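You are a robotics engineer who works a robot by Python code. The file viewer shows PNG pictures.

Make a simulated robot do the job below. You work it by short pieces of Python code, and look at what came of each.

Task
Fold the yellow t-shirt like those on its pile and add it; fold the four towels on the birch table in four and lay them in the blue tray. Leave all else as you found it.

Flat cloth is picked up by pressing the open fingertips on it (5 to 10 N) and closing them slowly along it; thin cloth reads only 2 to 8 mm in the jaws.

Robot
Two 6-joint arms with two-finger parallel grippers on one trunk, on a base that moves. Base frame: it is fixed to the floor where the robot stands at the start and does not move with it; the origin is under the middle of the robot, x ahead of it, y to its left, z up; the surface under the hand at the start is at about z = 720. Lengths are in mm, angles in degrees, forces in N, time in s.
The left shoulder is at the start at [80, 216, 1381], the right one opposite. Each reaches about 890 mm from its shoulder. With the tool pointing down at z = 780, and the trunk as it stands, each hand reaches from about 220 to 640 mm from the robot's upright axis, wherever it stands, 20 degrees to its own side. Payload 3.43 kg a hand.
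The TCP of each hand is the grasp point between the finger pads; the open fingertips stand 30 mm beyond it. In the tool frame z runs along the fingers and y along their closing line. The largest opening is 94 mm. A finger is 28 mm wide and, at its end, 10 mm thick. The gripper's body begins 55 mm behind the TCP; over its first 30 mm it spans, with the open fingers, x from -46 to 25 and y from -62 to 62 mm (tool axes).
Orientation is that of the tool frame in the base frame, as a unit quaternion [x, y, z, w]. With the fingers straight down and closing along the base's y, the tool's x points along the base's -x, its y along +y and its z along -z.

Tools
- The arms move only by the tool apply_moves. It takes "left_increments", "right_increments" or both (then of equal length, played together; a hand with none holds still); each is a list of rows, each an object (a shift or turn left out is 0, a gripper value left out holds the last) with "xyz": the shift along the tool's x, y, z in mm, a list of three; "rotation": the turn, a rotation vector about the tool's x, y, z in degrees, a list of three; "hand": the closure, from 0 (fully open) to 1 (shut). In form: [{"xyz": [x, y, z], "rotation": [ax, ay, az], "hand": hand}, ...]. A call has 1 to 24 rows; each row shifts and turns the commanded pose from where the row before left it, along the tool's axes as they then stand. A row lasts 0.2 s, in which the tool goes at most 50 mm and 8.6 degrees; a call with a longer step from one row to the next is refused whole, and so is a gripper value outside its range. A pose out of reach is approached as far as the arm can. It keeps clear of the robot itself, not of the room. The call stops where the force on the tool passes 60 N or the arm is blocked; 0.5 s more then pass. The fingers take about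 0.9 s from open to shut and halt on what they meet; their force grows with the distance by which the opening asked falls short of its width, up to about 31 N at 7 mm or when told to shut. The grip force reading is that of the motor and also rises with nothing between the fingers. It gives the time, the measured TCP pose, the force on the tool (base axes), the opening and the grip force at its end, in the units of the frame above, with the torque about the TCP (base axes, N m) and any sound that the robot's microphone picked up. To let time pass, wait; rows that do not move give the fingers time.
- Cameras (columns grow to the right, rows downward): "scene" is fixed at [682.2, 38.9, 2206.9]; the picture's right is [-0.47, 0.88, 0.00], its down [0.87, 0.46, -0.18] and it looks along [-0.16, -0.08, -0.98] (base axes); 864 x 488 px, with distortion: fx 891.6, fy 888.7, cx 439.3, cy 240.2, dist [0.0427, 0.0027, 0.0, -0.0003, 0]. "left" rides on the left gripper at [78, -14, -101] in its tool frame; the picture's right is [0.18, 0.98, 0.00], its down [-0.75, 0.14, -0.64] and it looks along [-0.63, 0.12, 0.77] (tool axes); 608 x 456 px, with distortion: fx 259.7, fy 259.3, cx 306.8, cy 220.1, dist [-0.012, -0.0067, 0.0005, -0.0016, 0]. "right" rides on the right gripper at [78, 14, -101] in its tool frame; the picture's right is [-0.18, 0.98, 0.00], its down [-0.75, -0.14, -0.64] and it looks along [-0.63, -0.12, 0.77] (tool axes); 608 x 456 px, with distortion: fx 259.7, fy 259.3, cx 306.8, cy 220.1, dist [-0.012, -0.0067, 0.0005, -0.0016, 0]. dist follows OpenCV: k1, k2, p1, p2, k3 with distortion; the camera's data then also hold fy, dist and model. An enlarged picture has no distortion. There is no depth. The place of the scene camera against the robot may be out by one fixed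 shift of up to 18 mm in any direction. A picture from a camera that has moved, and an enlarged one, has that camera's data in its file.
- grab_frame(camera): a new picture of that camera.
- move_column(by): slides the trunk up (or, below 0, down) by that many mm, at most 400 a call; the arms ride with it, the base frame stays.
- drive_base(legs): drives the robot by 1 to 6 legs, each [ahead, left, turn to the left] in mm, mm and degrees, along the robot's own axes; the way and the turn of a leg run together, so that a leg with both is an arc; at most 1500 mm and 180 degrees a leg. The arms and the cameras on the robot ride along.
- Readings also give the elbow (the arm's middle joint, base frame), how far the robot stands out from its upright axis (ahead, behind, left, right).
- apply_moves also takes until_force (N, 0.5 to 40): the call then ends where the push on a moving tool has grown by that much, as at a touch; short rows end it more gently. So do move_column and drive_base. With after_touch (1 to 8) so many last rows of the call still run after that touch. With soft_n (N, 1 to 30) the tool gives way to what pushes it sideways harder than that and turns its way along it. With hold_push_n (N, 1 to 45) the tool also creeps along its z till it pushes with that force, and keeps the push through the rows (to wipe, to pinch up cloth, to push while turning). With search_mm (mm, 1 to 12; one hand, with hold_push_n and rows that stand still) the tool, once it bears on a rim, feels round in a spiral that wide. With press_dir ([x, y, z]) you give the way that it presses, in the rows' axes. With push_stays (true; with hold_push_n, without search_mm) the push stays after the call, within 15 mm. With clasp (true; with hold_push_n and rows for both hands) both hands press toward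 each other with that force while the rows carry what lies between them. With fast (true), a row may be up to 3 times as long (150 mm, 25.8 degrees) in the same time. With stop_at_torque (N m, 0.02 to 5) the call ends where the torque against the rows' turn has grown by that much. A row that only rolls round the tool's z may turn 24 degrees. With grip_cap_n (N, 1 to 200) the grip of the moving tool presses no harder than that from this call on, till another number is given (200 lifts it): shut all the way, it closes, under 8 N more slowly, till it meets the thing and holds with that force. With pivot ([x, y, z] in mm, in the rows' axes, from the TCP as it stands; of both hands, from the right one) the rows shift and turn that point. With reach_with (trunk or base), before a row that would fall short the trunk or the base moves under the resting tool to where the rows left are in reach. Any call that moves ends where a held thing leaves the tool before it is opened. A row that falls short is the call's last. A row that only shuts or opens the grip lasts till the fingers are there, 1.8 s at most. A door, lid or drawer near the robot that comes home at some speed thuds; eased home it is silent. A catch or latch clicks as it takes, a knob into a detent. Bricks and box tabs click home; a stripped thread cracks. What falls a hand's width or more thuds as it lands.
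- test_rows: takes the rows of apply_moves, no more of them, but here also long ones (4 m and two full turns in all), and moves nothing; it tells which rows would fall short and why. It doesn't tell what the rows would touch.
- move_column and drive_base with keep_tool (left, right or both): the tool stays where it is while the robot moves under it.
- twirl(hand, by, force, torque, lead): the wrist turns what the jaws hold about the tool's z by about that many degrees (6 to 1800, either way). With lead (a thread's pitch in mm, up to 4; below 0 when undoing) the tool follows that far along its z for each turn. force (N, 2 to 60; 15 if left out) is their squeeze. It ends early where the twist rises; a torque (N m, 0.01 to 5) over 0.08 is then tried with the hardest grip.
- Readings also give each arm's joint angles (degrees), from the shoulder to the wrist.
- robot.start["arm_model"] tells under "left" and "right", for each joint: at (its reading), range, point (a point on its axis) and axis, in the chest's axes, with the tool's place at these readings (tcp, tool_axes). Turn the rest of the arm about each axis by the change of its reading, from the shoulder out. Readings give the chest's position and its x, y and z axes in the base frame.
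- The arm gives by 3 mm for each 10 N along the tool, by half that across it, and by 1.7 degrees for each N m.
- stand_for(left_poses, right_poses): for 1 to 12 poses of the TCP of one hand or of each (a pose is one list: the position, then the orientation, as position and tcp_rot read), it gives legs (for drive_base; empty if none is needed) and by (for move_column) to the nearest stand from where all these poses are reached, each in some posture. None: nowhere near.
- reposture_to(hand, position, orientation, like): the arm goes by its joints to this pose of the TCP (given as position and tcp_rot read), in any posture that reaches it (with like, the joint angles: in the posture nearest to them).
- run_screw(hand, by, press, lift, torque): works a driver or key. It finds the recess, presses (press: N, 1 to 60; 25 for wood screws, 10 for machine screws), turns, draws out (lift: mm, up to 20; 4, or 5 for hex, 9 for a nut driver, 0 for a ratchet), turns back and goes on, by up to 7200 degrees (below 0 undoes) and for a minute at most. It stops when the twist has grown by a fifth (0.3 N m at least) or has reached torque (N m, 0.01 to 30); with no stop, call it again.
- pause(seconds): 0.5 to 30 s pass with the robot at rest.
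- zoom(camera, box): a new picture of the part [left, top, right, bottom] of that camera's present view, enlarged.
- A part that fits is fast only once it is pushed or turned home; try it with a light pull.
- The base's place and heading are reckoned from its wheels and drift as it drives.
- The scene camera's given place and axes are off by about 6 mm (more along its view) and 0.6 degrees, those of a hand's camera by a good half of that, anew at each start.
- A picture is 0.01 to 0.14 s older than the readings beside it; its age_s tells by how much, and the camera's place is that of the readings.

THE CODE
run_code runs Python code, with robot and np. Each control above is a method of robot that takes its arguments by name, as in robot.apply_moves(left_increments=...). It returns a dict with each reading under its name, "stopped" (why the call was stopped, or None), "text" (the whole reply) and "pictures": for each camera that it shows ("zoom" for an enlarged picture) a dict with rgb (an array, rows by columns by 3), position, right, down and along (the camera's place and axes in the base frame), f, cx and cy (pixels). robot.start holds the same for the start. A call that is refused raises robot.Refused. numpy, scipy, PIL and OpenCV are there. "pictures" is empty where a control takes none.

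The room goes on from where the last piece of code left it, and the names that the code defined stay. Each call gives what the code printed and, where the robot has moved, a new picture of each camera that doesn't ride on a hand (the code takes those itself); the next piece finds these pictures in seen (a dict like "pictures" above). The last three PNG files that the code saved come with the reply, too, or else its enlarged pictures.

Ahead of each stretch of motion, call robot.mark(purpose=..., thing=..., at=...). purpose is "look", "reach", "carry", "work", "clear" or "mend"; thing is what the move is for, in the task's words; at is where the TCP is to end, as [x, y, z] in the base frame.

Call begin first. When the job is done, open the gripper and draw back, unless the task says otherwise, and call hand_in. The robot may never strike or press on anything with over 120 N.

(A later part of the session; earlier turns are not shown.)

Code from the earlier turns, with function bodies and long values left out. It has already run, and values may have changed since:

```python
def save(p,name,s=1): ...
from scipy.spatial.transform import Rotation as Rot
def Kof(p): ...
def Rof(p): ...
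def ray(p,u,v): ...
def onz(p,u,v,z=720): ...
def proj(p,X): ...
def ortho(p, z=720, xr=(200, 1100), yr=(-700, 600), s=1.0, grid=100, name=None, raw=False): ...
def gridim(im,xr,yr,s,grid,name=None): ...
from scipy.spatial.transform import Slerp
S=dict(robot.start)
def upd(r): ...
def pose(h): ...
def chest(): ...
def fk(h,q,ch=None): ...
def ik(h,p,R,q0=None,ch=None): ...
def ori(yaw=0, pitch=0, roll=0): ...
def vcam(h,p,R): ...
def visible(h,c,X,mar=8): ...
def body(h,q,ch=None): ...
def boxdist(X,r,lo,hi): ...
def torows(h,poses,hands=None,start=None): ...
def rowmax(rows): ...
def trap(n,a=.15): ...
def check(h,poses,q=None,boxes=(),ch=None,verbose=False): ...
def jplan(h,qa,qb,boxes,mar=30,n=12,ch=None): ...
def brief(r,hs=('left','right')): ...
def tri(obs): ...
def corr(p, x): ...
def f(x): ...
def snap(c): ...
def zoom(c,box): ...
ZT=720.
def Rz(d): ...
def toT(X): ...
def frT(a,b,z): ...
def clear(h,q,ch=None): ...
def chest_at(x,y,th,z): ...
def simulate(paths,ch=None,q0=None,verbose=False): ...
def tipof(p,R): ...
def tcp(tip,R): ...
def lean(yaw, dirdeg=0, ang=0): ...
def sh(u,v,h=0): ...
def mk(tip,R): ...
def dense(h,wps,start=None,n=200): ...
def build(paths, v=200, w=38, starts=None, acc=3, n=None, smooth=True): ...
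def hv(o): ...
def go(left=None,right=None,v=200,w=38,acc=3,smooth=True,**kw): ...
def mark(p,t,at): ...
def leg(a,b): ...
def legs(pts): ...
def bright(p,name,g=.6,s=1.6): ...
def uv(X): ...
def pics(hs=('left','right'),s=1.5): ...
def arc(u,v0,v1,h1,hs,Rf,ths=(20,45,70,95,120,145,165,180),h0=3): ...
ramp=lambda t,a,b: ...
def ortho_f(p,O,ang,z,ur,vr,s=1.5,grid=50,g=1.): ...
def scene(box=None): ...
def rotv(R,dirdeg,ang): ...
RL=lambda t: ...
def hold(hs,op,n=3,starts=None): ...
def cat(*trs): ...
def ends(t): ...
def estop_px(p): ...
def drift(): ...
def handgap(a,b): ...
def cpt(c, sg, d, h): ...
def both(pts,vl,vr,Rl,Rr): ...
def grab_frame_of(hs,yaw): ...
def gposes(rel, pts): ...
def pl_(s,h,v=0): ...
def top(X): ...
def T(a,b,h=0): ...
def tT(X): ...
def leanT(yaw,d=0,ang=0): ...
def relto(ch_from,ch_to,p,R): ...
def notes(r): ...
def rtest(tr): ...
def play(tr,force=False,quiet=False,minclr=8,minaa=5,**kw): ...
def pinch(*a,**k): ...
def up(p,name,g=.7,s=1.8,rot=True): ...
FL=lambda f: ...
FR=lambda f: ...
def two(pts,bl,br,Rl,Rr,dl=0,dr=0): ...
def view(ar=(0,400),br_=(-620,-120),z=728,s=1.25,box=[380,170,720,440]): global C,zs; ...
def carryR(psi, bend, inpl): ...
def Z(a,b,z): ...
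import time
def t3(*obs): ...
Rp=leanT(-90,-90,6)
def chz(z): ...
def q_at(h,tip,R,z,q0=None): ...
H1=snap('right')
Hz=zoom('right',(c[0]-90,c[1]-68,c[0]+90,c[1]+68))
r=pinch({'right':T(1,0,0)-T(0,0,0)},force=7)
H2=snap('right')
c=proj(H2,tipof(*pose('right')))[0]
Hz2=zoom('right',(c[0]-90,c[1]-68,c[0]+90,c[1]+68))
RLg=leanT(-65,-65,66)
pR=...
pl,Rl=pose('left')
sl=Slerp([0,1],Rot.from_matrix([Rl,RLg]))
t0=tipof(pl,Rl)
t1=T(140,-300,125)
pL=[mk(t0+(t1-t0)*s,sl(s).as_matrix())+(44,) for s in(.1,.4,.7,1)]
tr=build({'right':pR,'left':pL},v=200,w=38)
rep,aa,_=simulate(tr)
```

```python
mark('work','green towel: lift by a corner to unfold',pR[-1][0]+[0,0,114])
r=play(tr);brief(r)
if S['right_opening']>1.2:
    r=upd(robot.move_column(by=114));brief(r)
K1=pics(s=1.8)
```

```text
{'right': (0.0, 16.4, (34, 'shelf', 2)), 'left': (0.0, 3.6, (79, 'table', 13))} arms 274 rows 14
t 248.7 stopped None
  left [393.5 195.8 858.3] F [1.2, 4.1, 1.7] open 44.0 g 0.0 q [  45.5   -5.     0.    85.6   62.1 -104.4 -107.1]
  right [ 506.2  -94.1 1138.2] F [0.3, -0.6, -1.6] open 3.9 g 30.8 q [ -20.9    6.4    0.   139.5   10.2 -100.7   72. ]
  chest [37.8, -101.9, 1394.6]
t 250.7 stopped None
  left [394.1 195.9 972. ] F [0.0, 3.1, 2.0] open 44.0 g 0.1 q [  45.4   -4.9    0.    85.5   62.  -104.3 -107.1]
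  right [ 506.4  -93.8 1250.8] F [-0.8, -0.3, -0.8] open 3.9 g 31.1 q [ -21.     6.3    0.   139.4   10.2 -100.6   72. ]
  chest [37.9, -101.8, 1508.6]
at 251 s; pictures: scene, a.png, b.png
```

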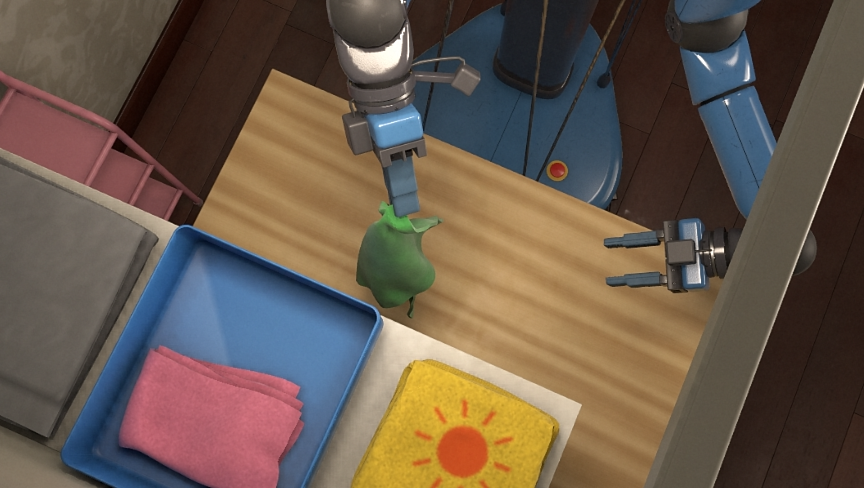

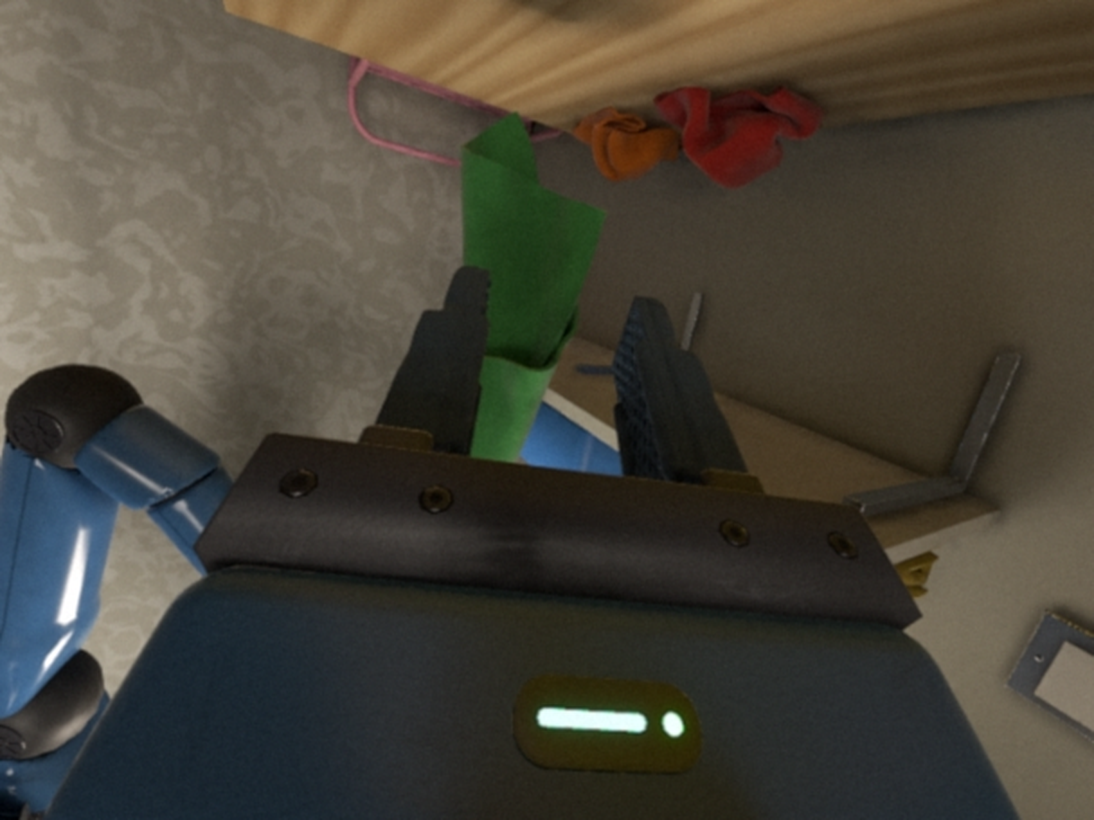

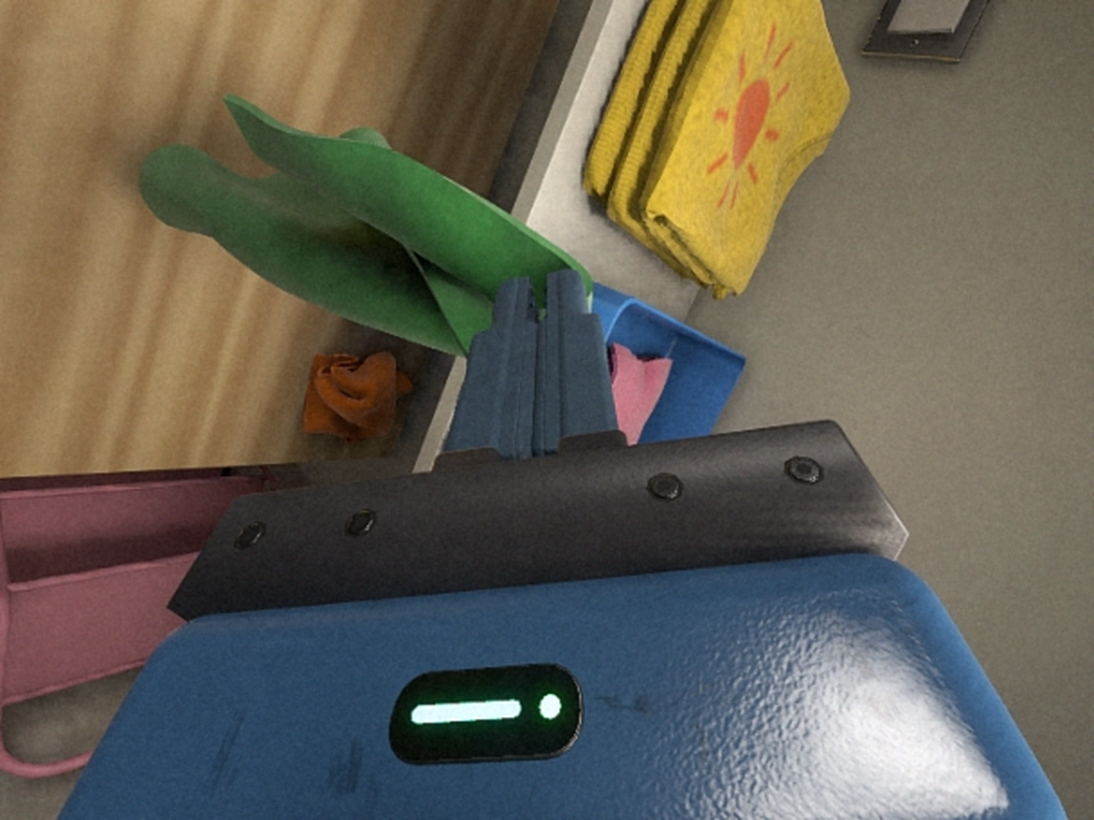

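```python
Lz=zoom('left',(200,45,420,265));up(Lz,'a.png')
zs=scene((325,185,475,335));up(zs,'b.png',s=1.5,g=.7)
Rz_=zoom('right',(60,30,360,230));up(Rz_,'c.png')
print('long',t3((K1['left'],605,213,1.8),(scene(),410,317,1)))
print('short',t3((K1['left'],485,358,1.8),(scene(),441,220,1)),t3((K1['right'],227,97,1.8),(scene(),441,220,1)))
print(tT(tipof(*pose('right'))))
```

```text
long (array([ 311.5, -527.4,  170.7]), [1.6, 1.6])
short (array([ 200.9, -528.1,  307.7]), [15.4, 15.4]) (array([ 190.8, -531.7,  332.1]), [0.1, 0.1])
[ 235.6 -561.1  509.9]
at 255 s; pictures: a.png, b.png, c.png
```

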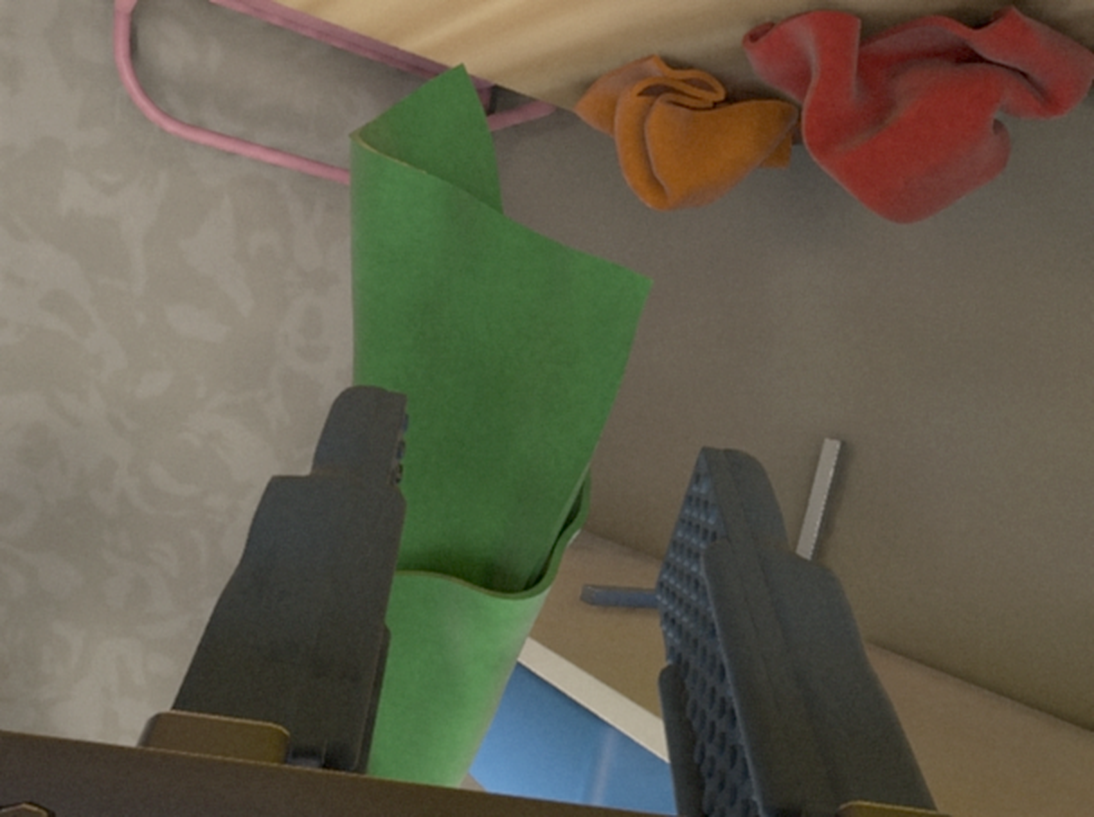

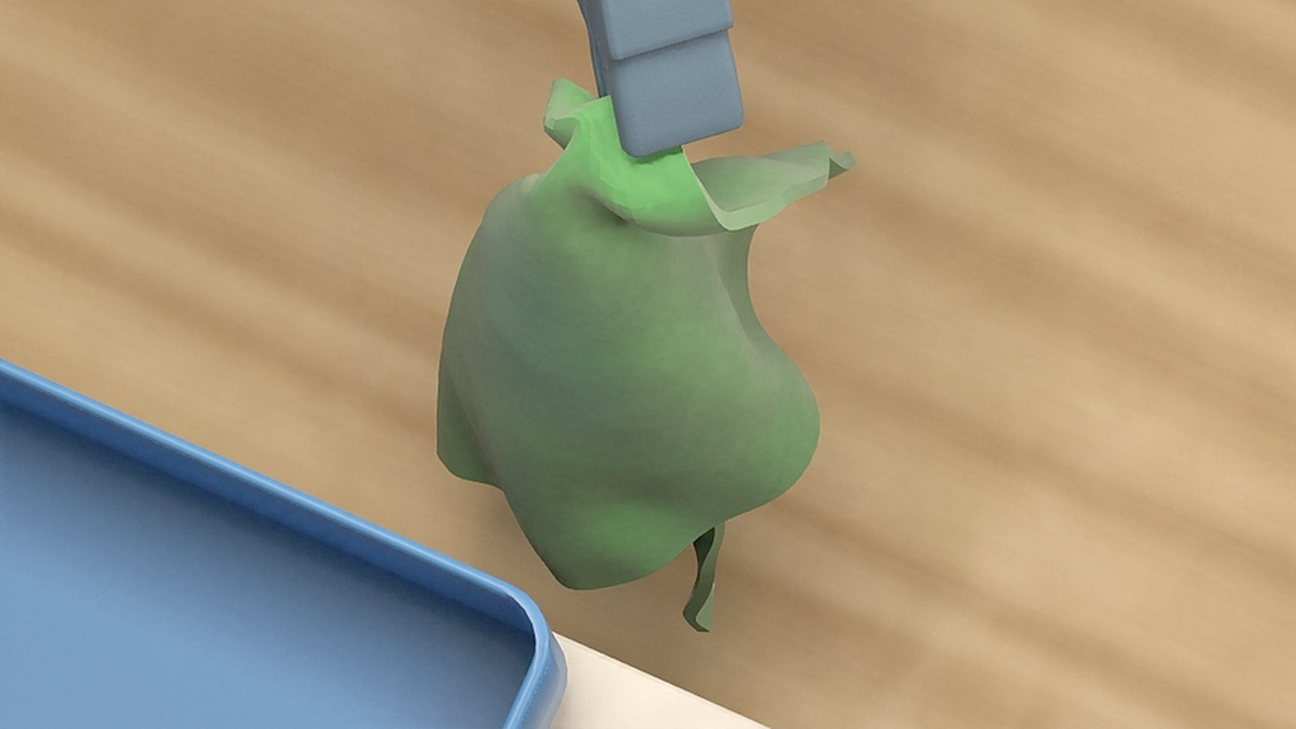

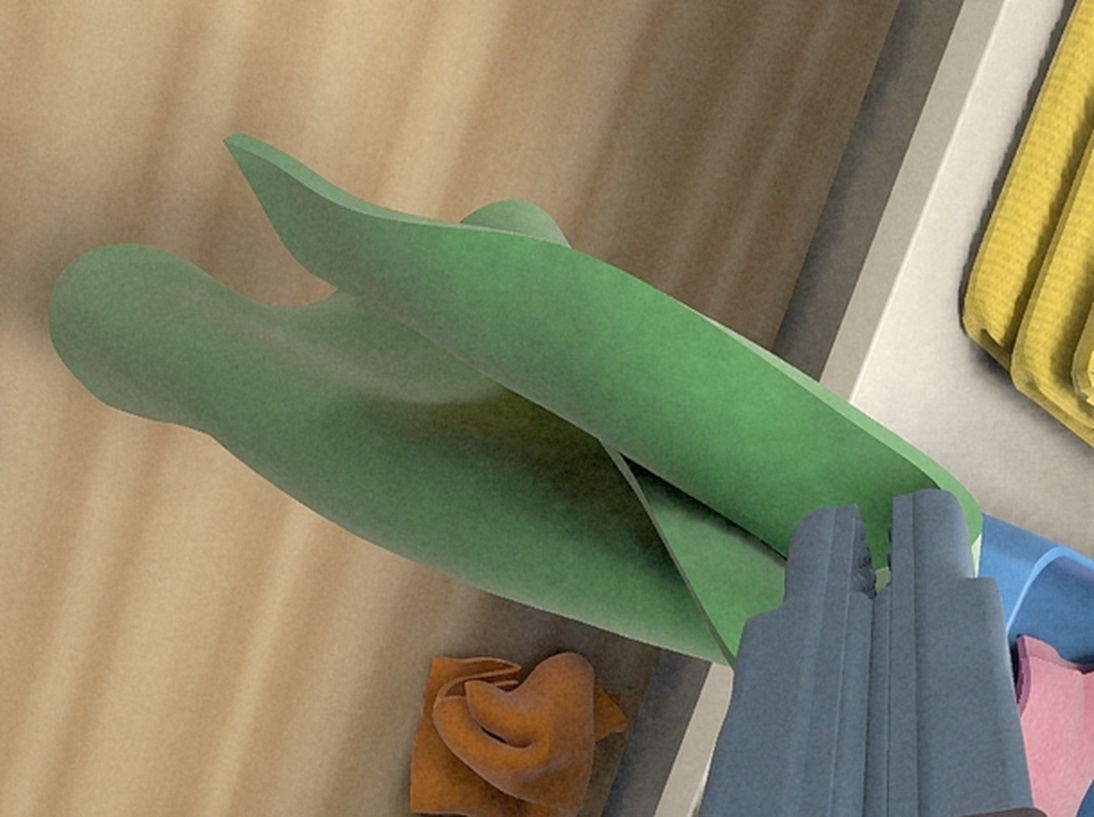

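```python
RLg=leanT(-80,-80,66)
mark('reach','green towel: second corner',tcp(T(225,-500,170),RLg))
r=go(right=[mk(T(225,-565,510),leanT(32,35,44))],left=[mk(T(195,-385,205),RLg)+(48,)],v=150,w=35);brief(r)
K2=pics(s=1.8)
zs=scene((325,170,495,330));up(zs,'c.png',s=1.5,g=.7)
```

```text
{'left': (0.0, 1.9, (113, 'shelf', 13)), 'right': (0.0, 6.6, (96, 'trayF', 6))} arms 266 rows 14
t 258.2 stopped None
  left [460.7 118.9 937.2] F [0.0, 3.0, 3.5] open 47.9 g 0.1 q [  25.5    5.1    0.    67.4   62.5  -96.2 -112.5]
  right [ 495.9  -98.2 1252.5] F [-0.2, -0.9, -0.1] open 3.6 g 30.9 q [ -21.2    6.5    0.   140.9   10.  -104.2   -4.8]
  chest [37.7, -102.0, 1508.6]
at 259 s; pictures: scene, a.png, b.png, c.png
```

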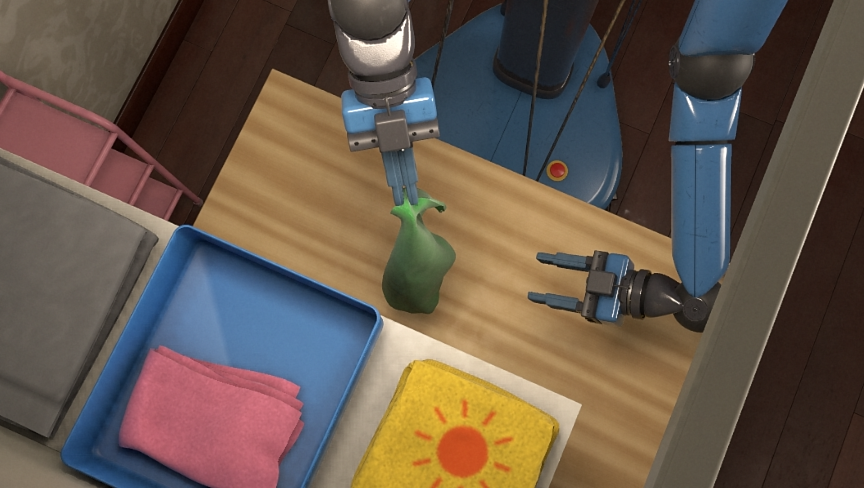

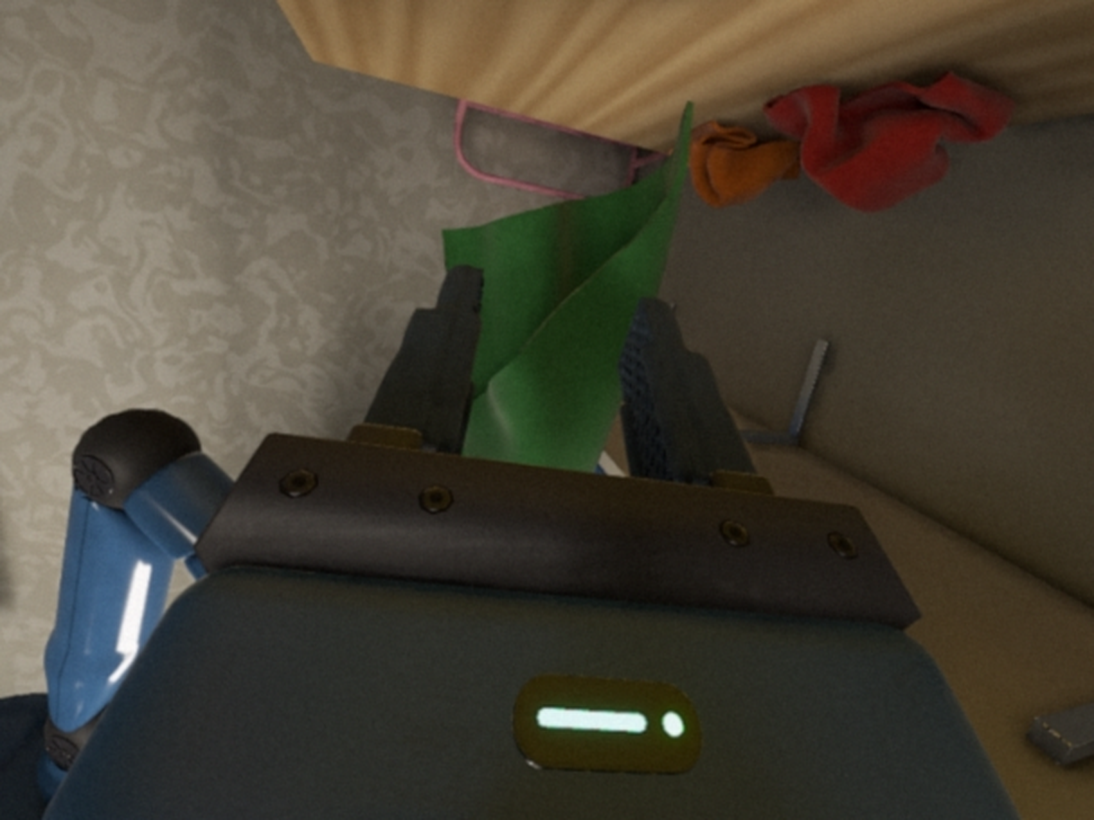

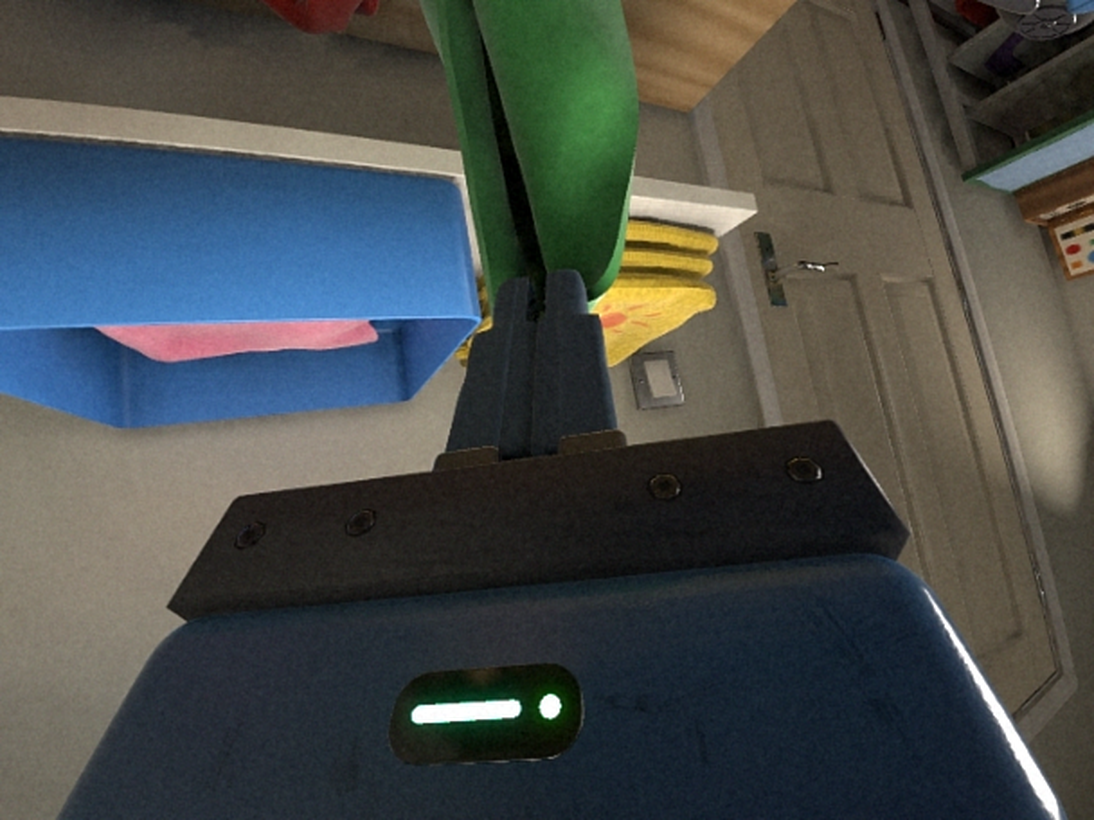

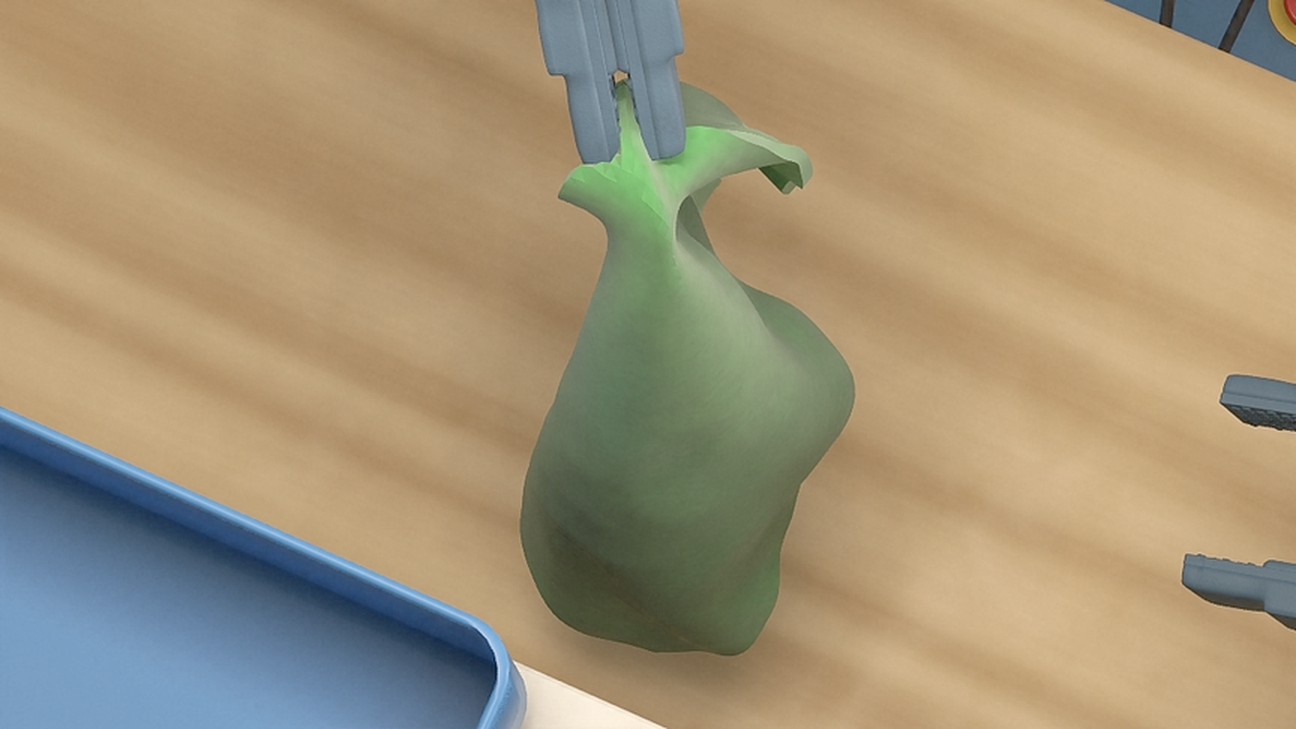

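```python
p=K2['left'];o=np.array(p['position']);tipR=tipof(*pose('right'))
for u,v in[(445,232),(690,103),(565,203)]:
    d=ray(p,u/1.8,v/1.8)
    for s in(240,270,300,330):
        X=o+d*s;print((u,v),s,tT(X).round(0),round(np.linalg.norm(X-tipR)),(proj(zs,X)[0]*1.5).round(0))
Lz=zoom('left',(210,45,430,265));up(Lz,'a.png',g=.55)
Rz_=zoom('right',(200,0,400,150));up(Rz_,'b.png',g=.55)
```

```text
(445, 232) 240 [ 162. -479.  181.] 347 [969. 304.]
(445, 232) 270 [ 162. -509.  180.] 341 [884. 270.]
(445, 232) 300 [ 163. -539.  179.] 338 [800. 237.]
(445, 232) 330 [ 164. -569.  178.] 338 [715. 204.]
(690, 103) 240 [ 255. -443.  112.] 418 [946. 630.]
(690, 103) 270 [ 268. -468.  103.] 421 [862. 637.]
(690, 103) 300 [ 281. -494.   94.] 427 [778. 643.]
(690, 103) 330 [ 293. -519.   84.] 435 [696. 649.]
(565, 203) 240 [ 215. -469.  159.] 365 [928. 473.]
(565, 203) 270 [ 222. -498.  155.] 362 [839. 460.]
(565, 203) 300 [ 230. -527.  151.] 362 [750. 448.]
(565, 203) 330 [ 238. -556.  148.] 364 [662. 435.]
at 263 s; pictures: a.png, b.png
```

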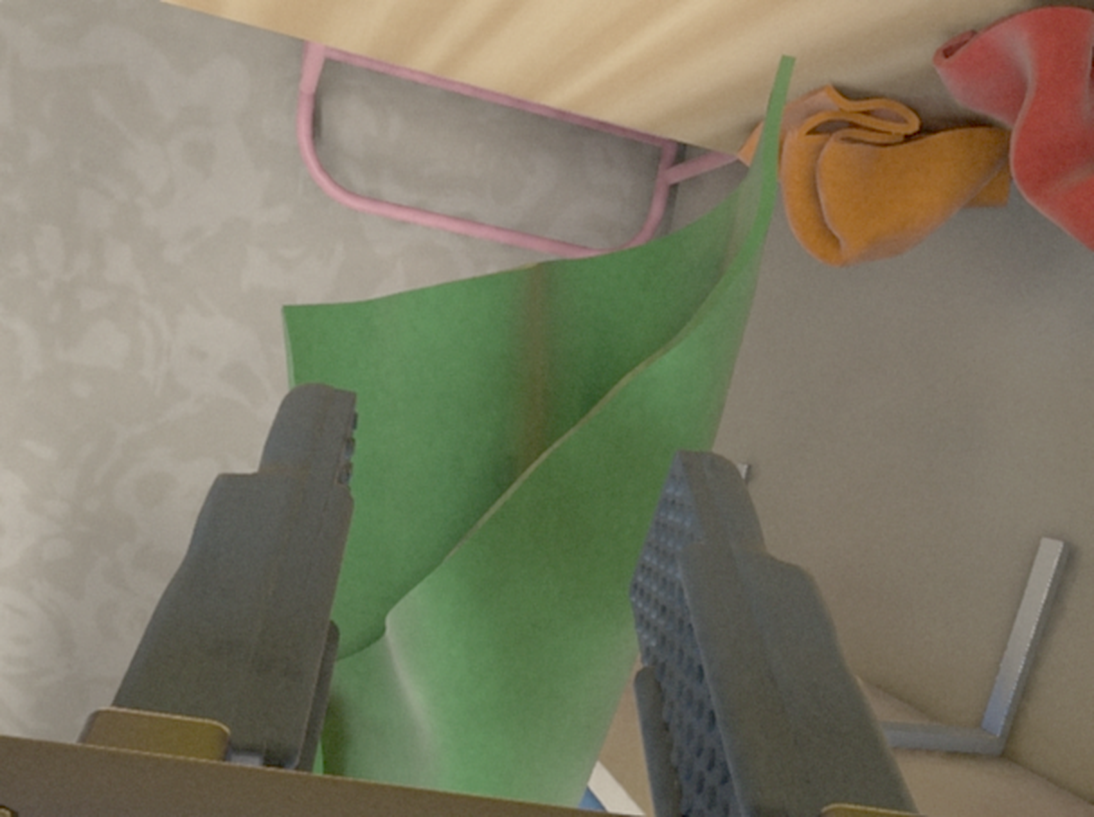

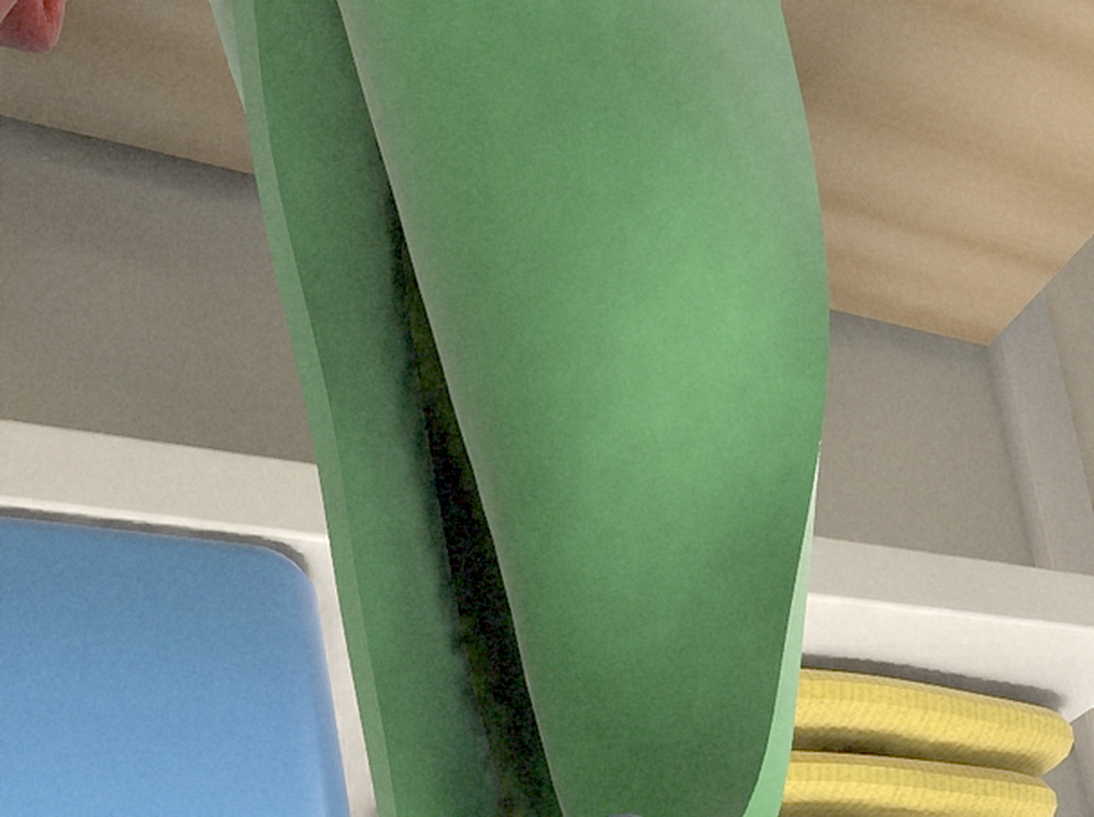

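```python
for d,tip in[(-60,(240,-660,510)),(-60,(255,-620,505)),(-55,(250,-640,505)),(-70,(250,-680,505))]:
    tr=build({'right':[mk(T(*tip),leanT(32+d,35+d,44))],'left':[mk(T(165,-460,215),leanT(-62,-62,66))]},v=150,w=35)
    rep,aa,qs=simulate(tr);print(d,tip,rep,aa,qs['right'].round(0),qs['left'].round(0),rtest(tr)[:150])
```

```text
-60 (240, -660, 510) {'right': {'err': np.float64(0.0), 'dq': np.float64(6.4), 'clr': (88, 'trayF', 10)}, 'left': {'err': np.float64(0.0), 'dq': np.float64(3.4), 'clr': (115, 'shelf', 0)}} 255 [ -33.   10.    0.  135.  -39. -112.   34.] [ 14. -15.   0.  90.  69. -71. -99.] every row is in reach
-60 (255, -620, 505) {'right': {'err': np.float64(0.0), 'dq': np.float64(6.8), 'clr': (73, 'trayF', 10)}, 'left': {'err': np.float64(0.0), 'dq': np.float64(3.4), 'clr': (115, 'shelf', 0)}} 235 [ -37.   14.    0.  128.  -41. -112.   39.] [ 14. -15.   0.  90.  69. -71. -99.] every row is in reach
-55 (250, -640, 505) {'right': {'err': np.float64(0.0), 'dq': np.float64(6.7), 'clr': (78, 'trayF', 9)}, 'left': {'err': np.float64(0.0), 'dq': np.float64(3.8), 'clr': (115, 'shelf', 0)}} 249 [ -33.   11.    0.  133.  -36. -110.   33.] [ 14. -15.   0.  90.  69. -71. -99.] every row is in reach
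-70 (250, -680, 505) {'right': {'err': np.float64(0.0), 'dq': np.float64(5.9), 'clr': (75, 'trayF', 12)}, 'left': {'err': np.float64(0.0), 'dq': np.float64(2.8), 'clr': (114, 'shelf', 0)}} 248 [ -31.   12.    0.  130.  -44. -114.   40.] [ 14. -15.   0.  90.  69. -71. -99.] every row is in reach
at 264 s; pictures: scene
```

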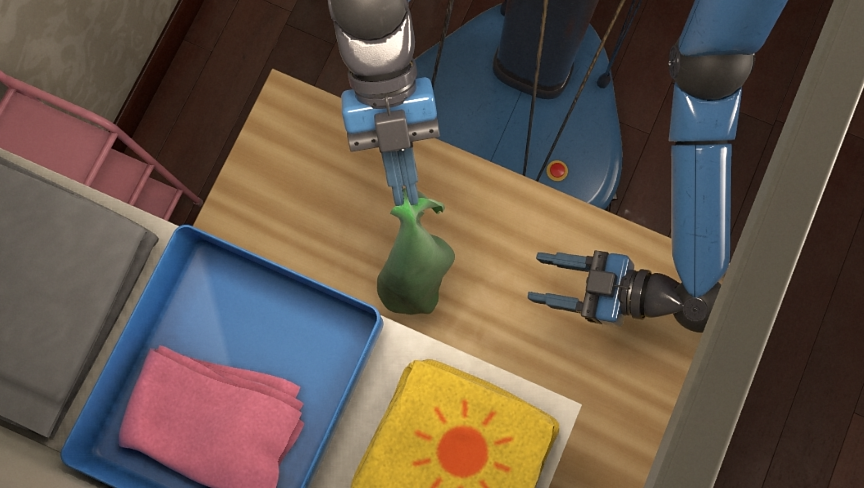

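```python
Lz2=zoom('left',(210,45,430,265));up(Lz2,'a.png',g=.55)
zs=scene((325,170,495,330));up(zs,'c.png',s=1.5,g=.7)
```

```text
at 264 s; pictures: a.png, c.png
```

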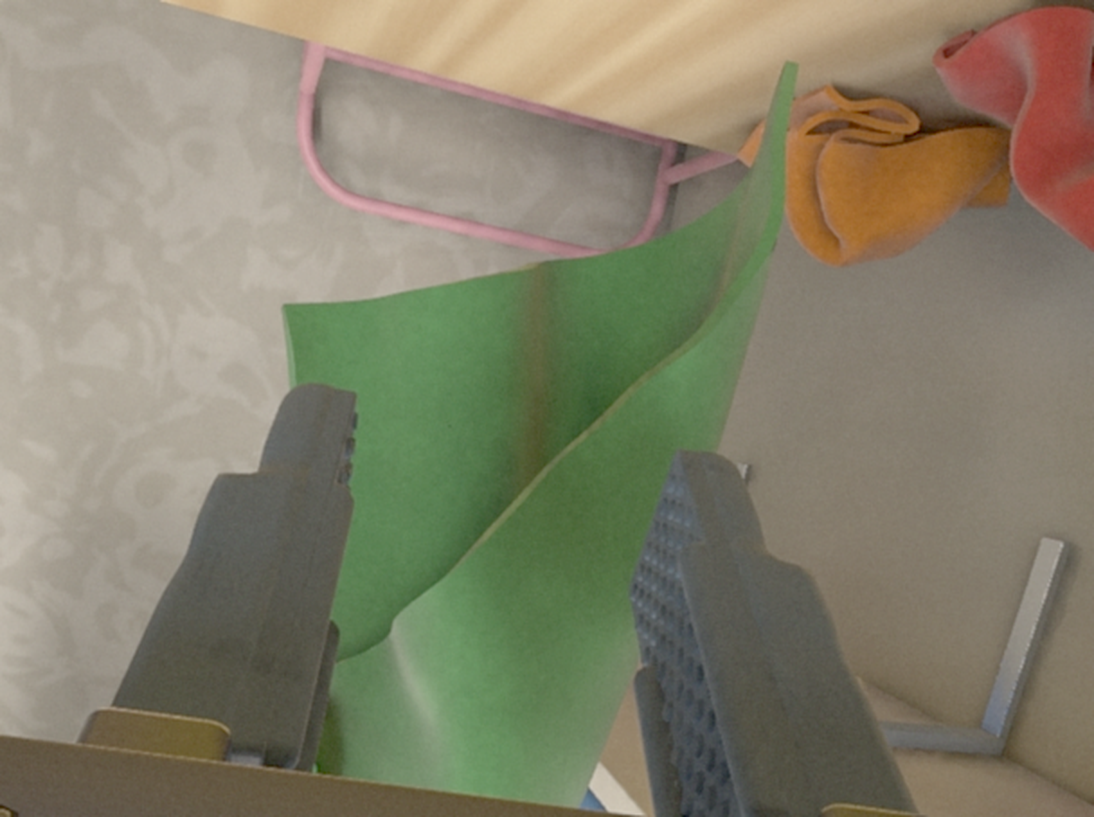

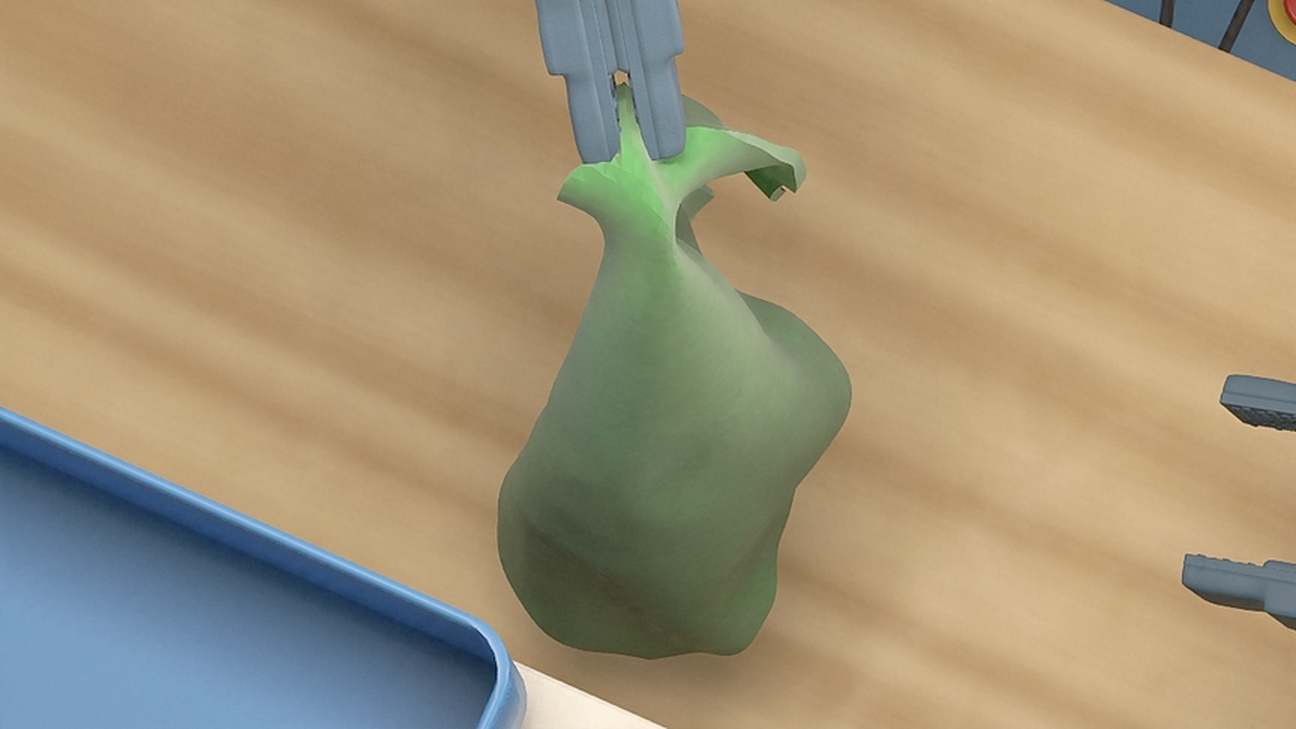

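```python
RLg=leanT(-65,-65,66)
mark('reach','green towel: second corner',tcp(T(222,-615,175),RLg))
r=go(right=[mk(T(250,-640,507),leanT(-23,-20,44))],left=[mk(T(168,-490,205),RLg)],v=120,w=30);brief(r)
time.sleep(1.0)
K3=pics(s=1.8)
zs=scene((265,170,435,330));up(zs,'c.png',s=1.5,g=.7)
```

```text
{'left': (0.0, 3.5, (114, 'shelf', 0)), 'right': (0.0, 5.3, (80, 'trayF', 11))} arms 243 rows 12
t 266.8 stopped None
  left [436.8   9.2 937. ] F [1.6, 3.7, 2.1] open 47.9 g 0.1 q [  7.7 -12.8   0.   86.2  70.1 -67.9 -98.8]
  right [ 524.5 -151.9 1248.1] F [-0.3, 0.0, 0.8] open 3.6 g 30.4 q [ -33.4   10.8    0.   133.5  -36.3 -109.8   32.9]
  chest [38.0, -101.9, 1508.6]
at 269 s; pictures: scene, a.png, b.png, c.png
```

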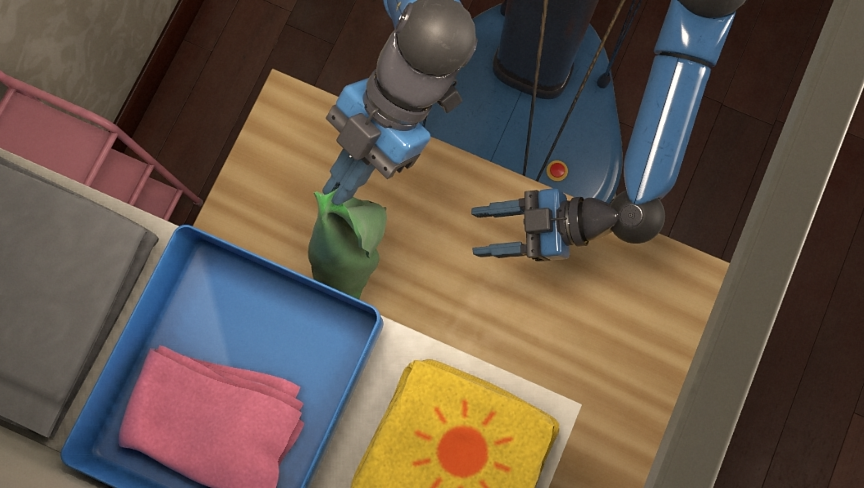

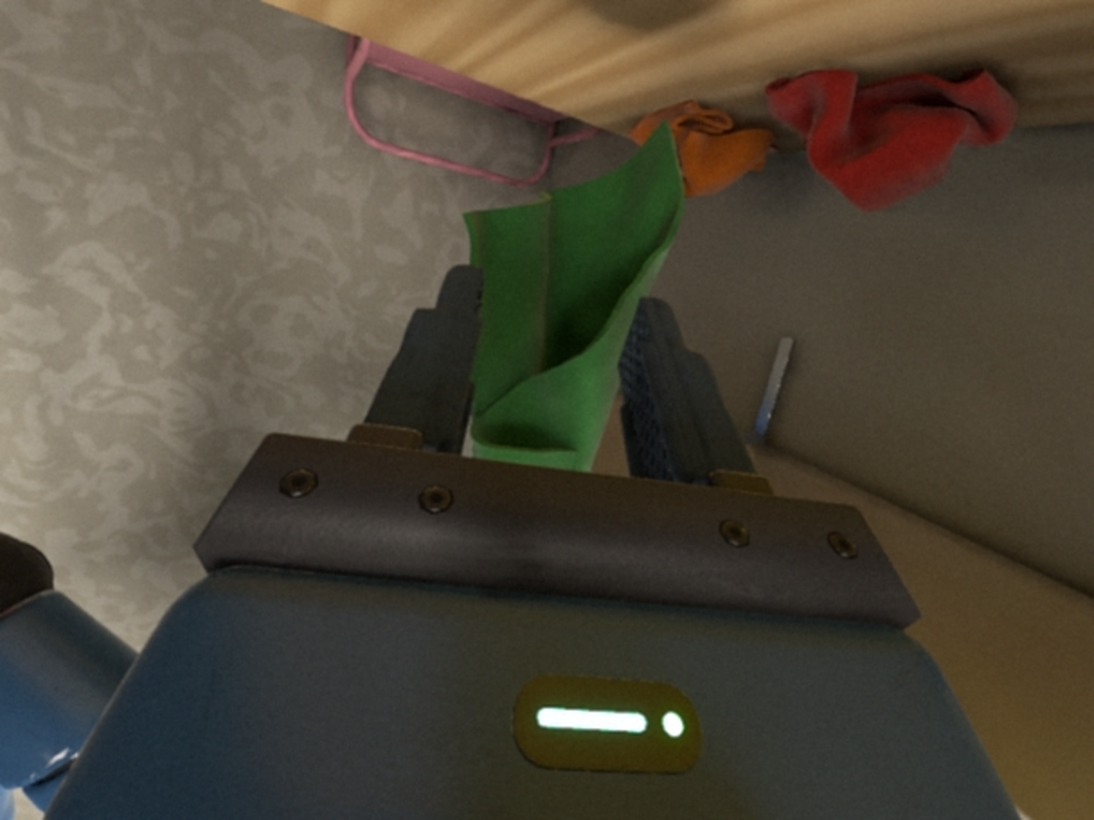

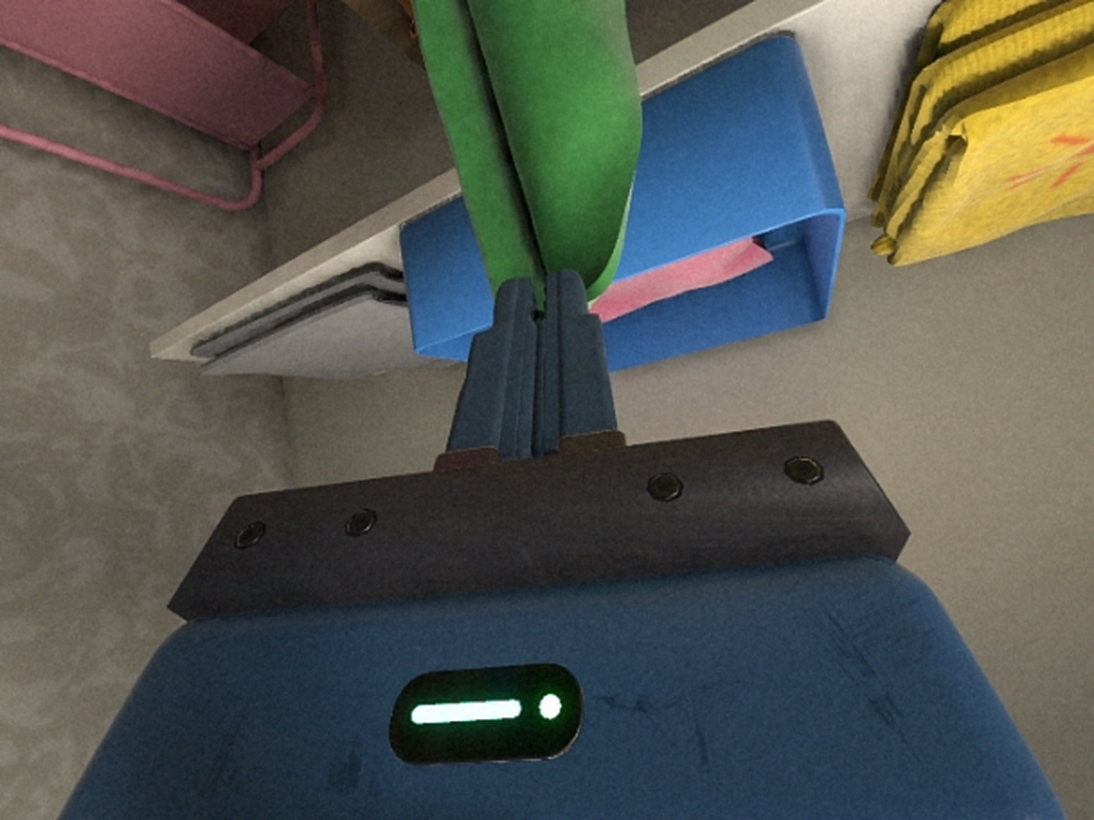

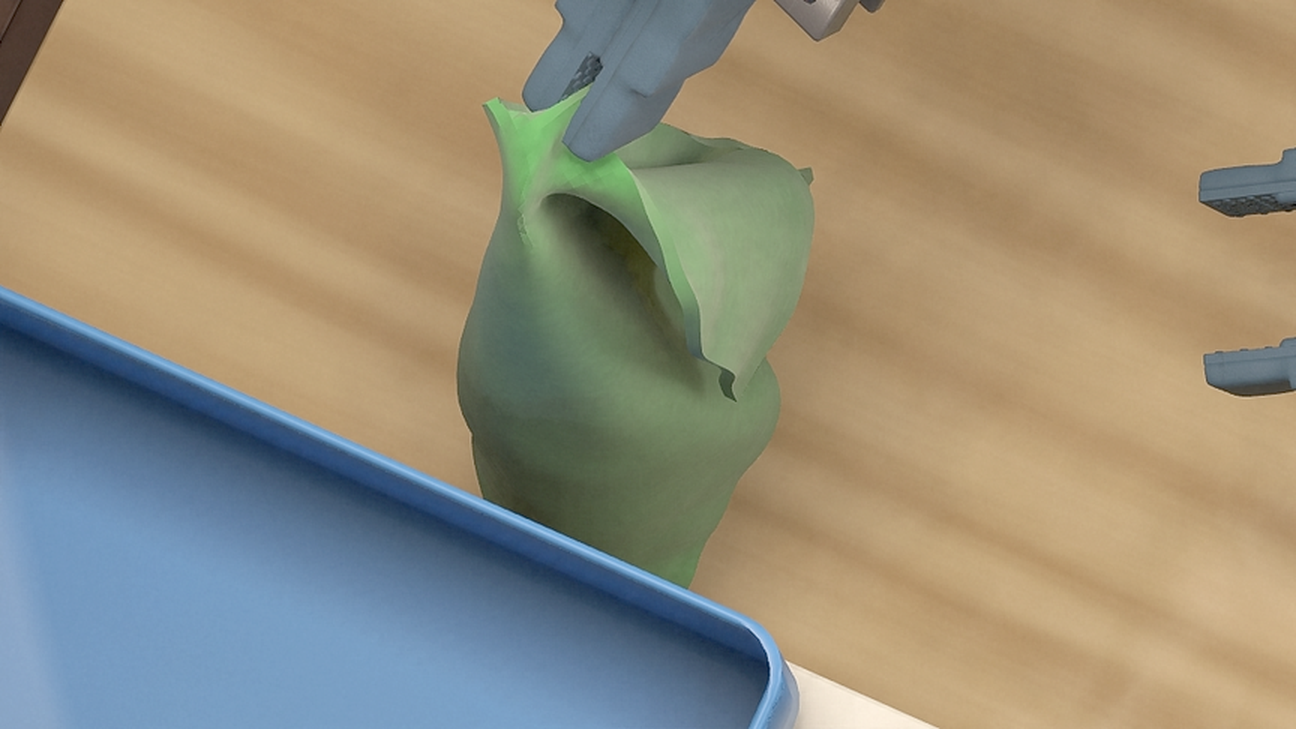

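```python
Lz=zoom('left',(230,60,400,190));up(Lz,'a.png',g=.55)
zs2=scene((340,185,400,235));up(zs2,'b.png',s=1.5,g=.7)
print(t3((K3['left'],463,213,1.8),(zs,812,172,1.5)),t3((K3['left'],548,195,1.8),(zs,660,125,1.5)))
```

```text
(array([ 178.3, -626.4,  168.5]), [2.4, 2.4]) (array([ 211.4, -664.1,  152.8]), [36.2, 36.2])
at 272 s; pictures: a.png, b.png
```

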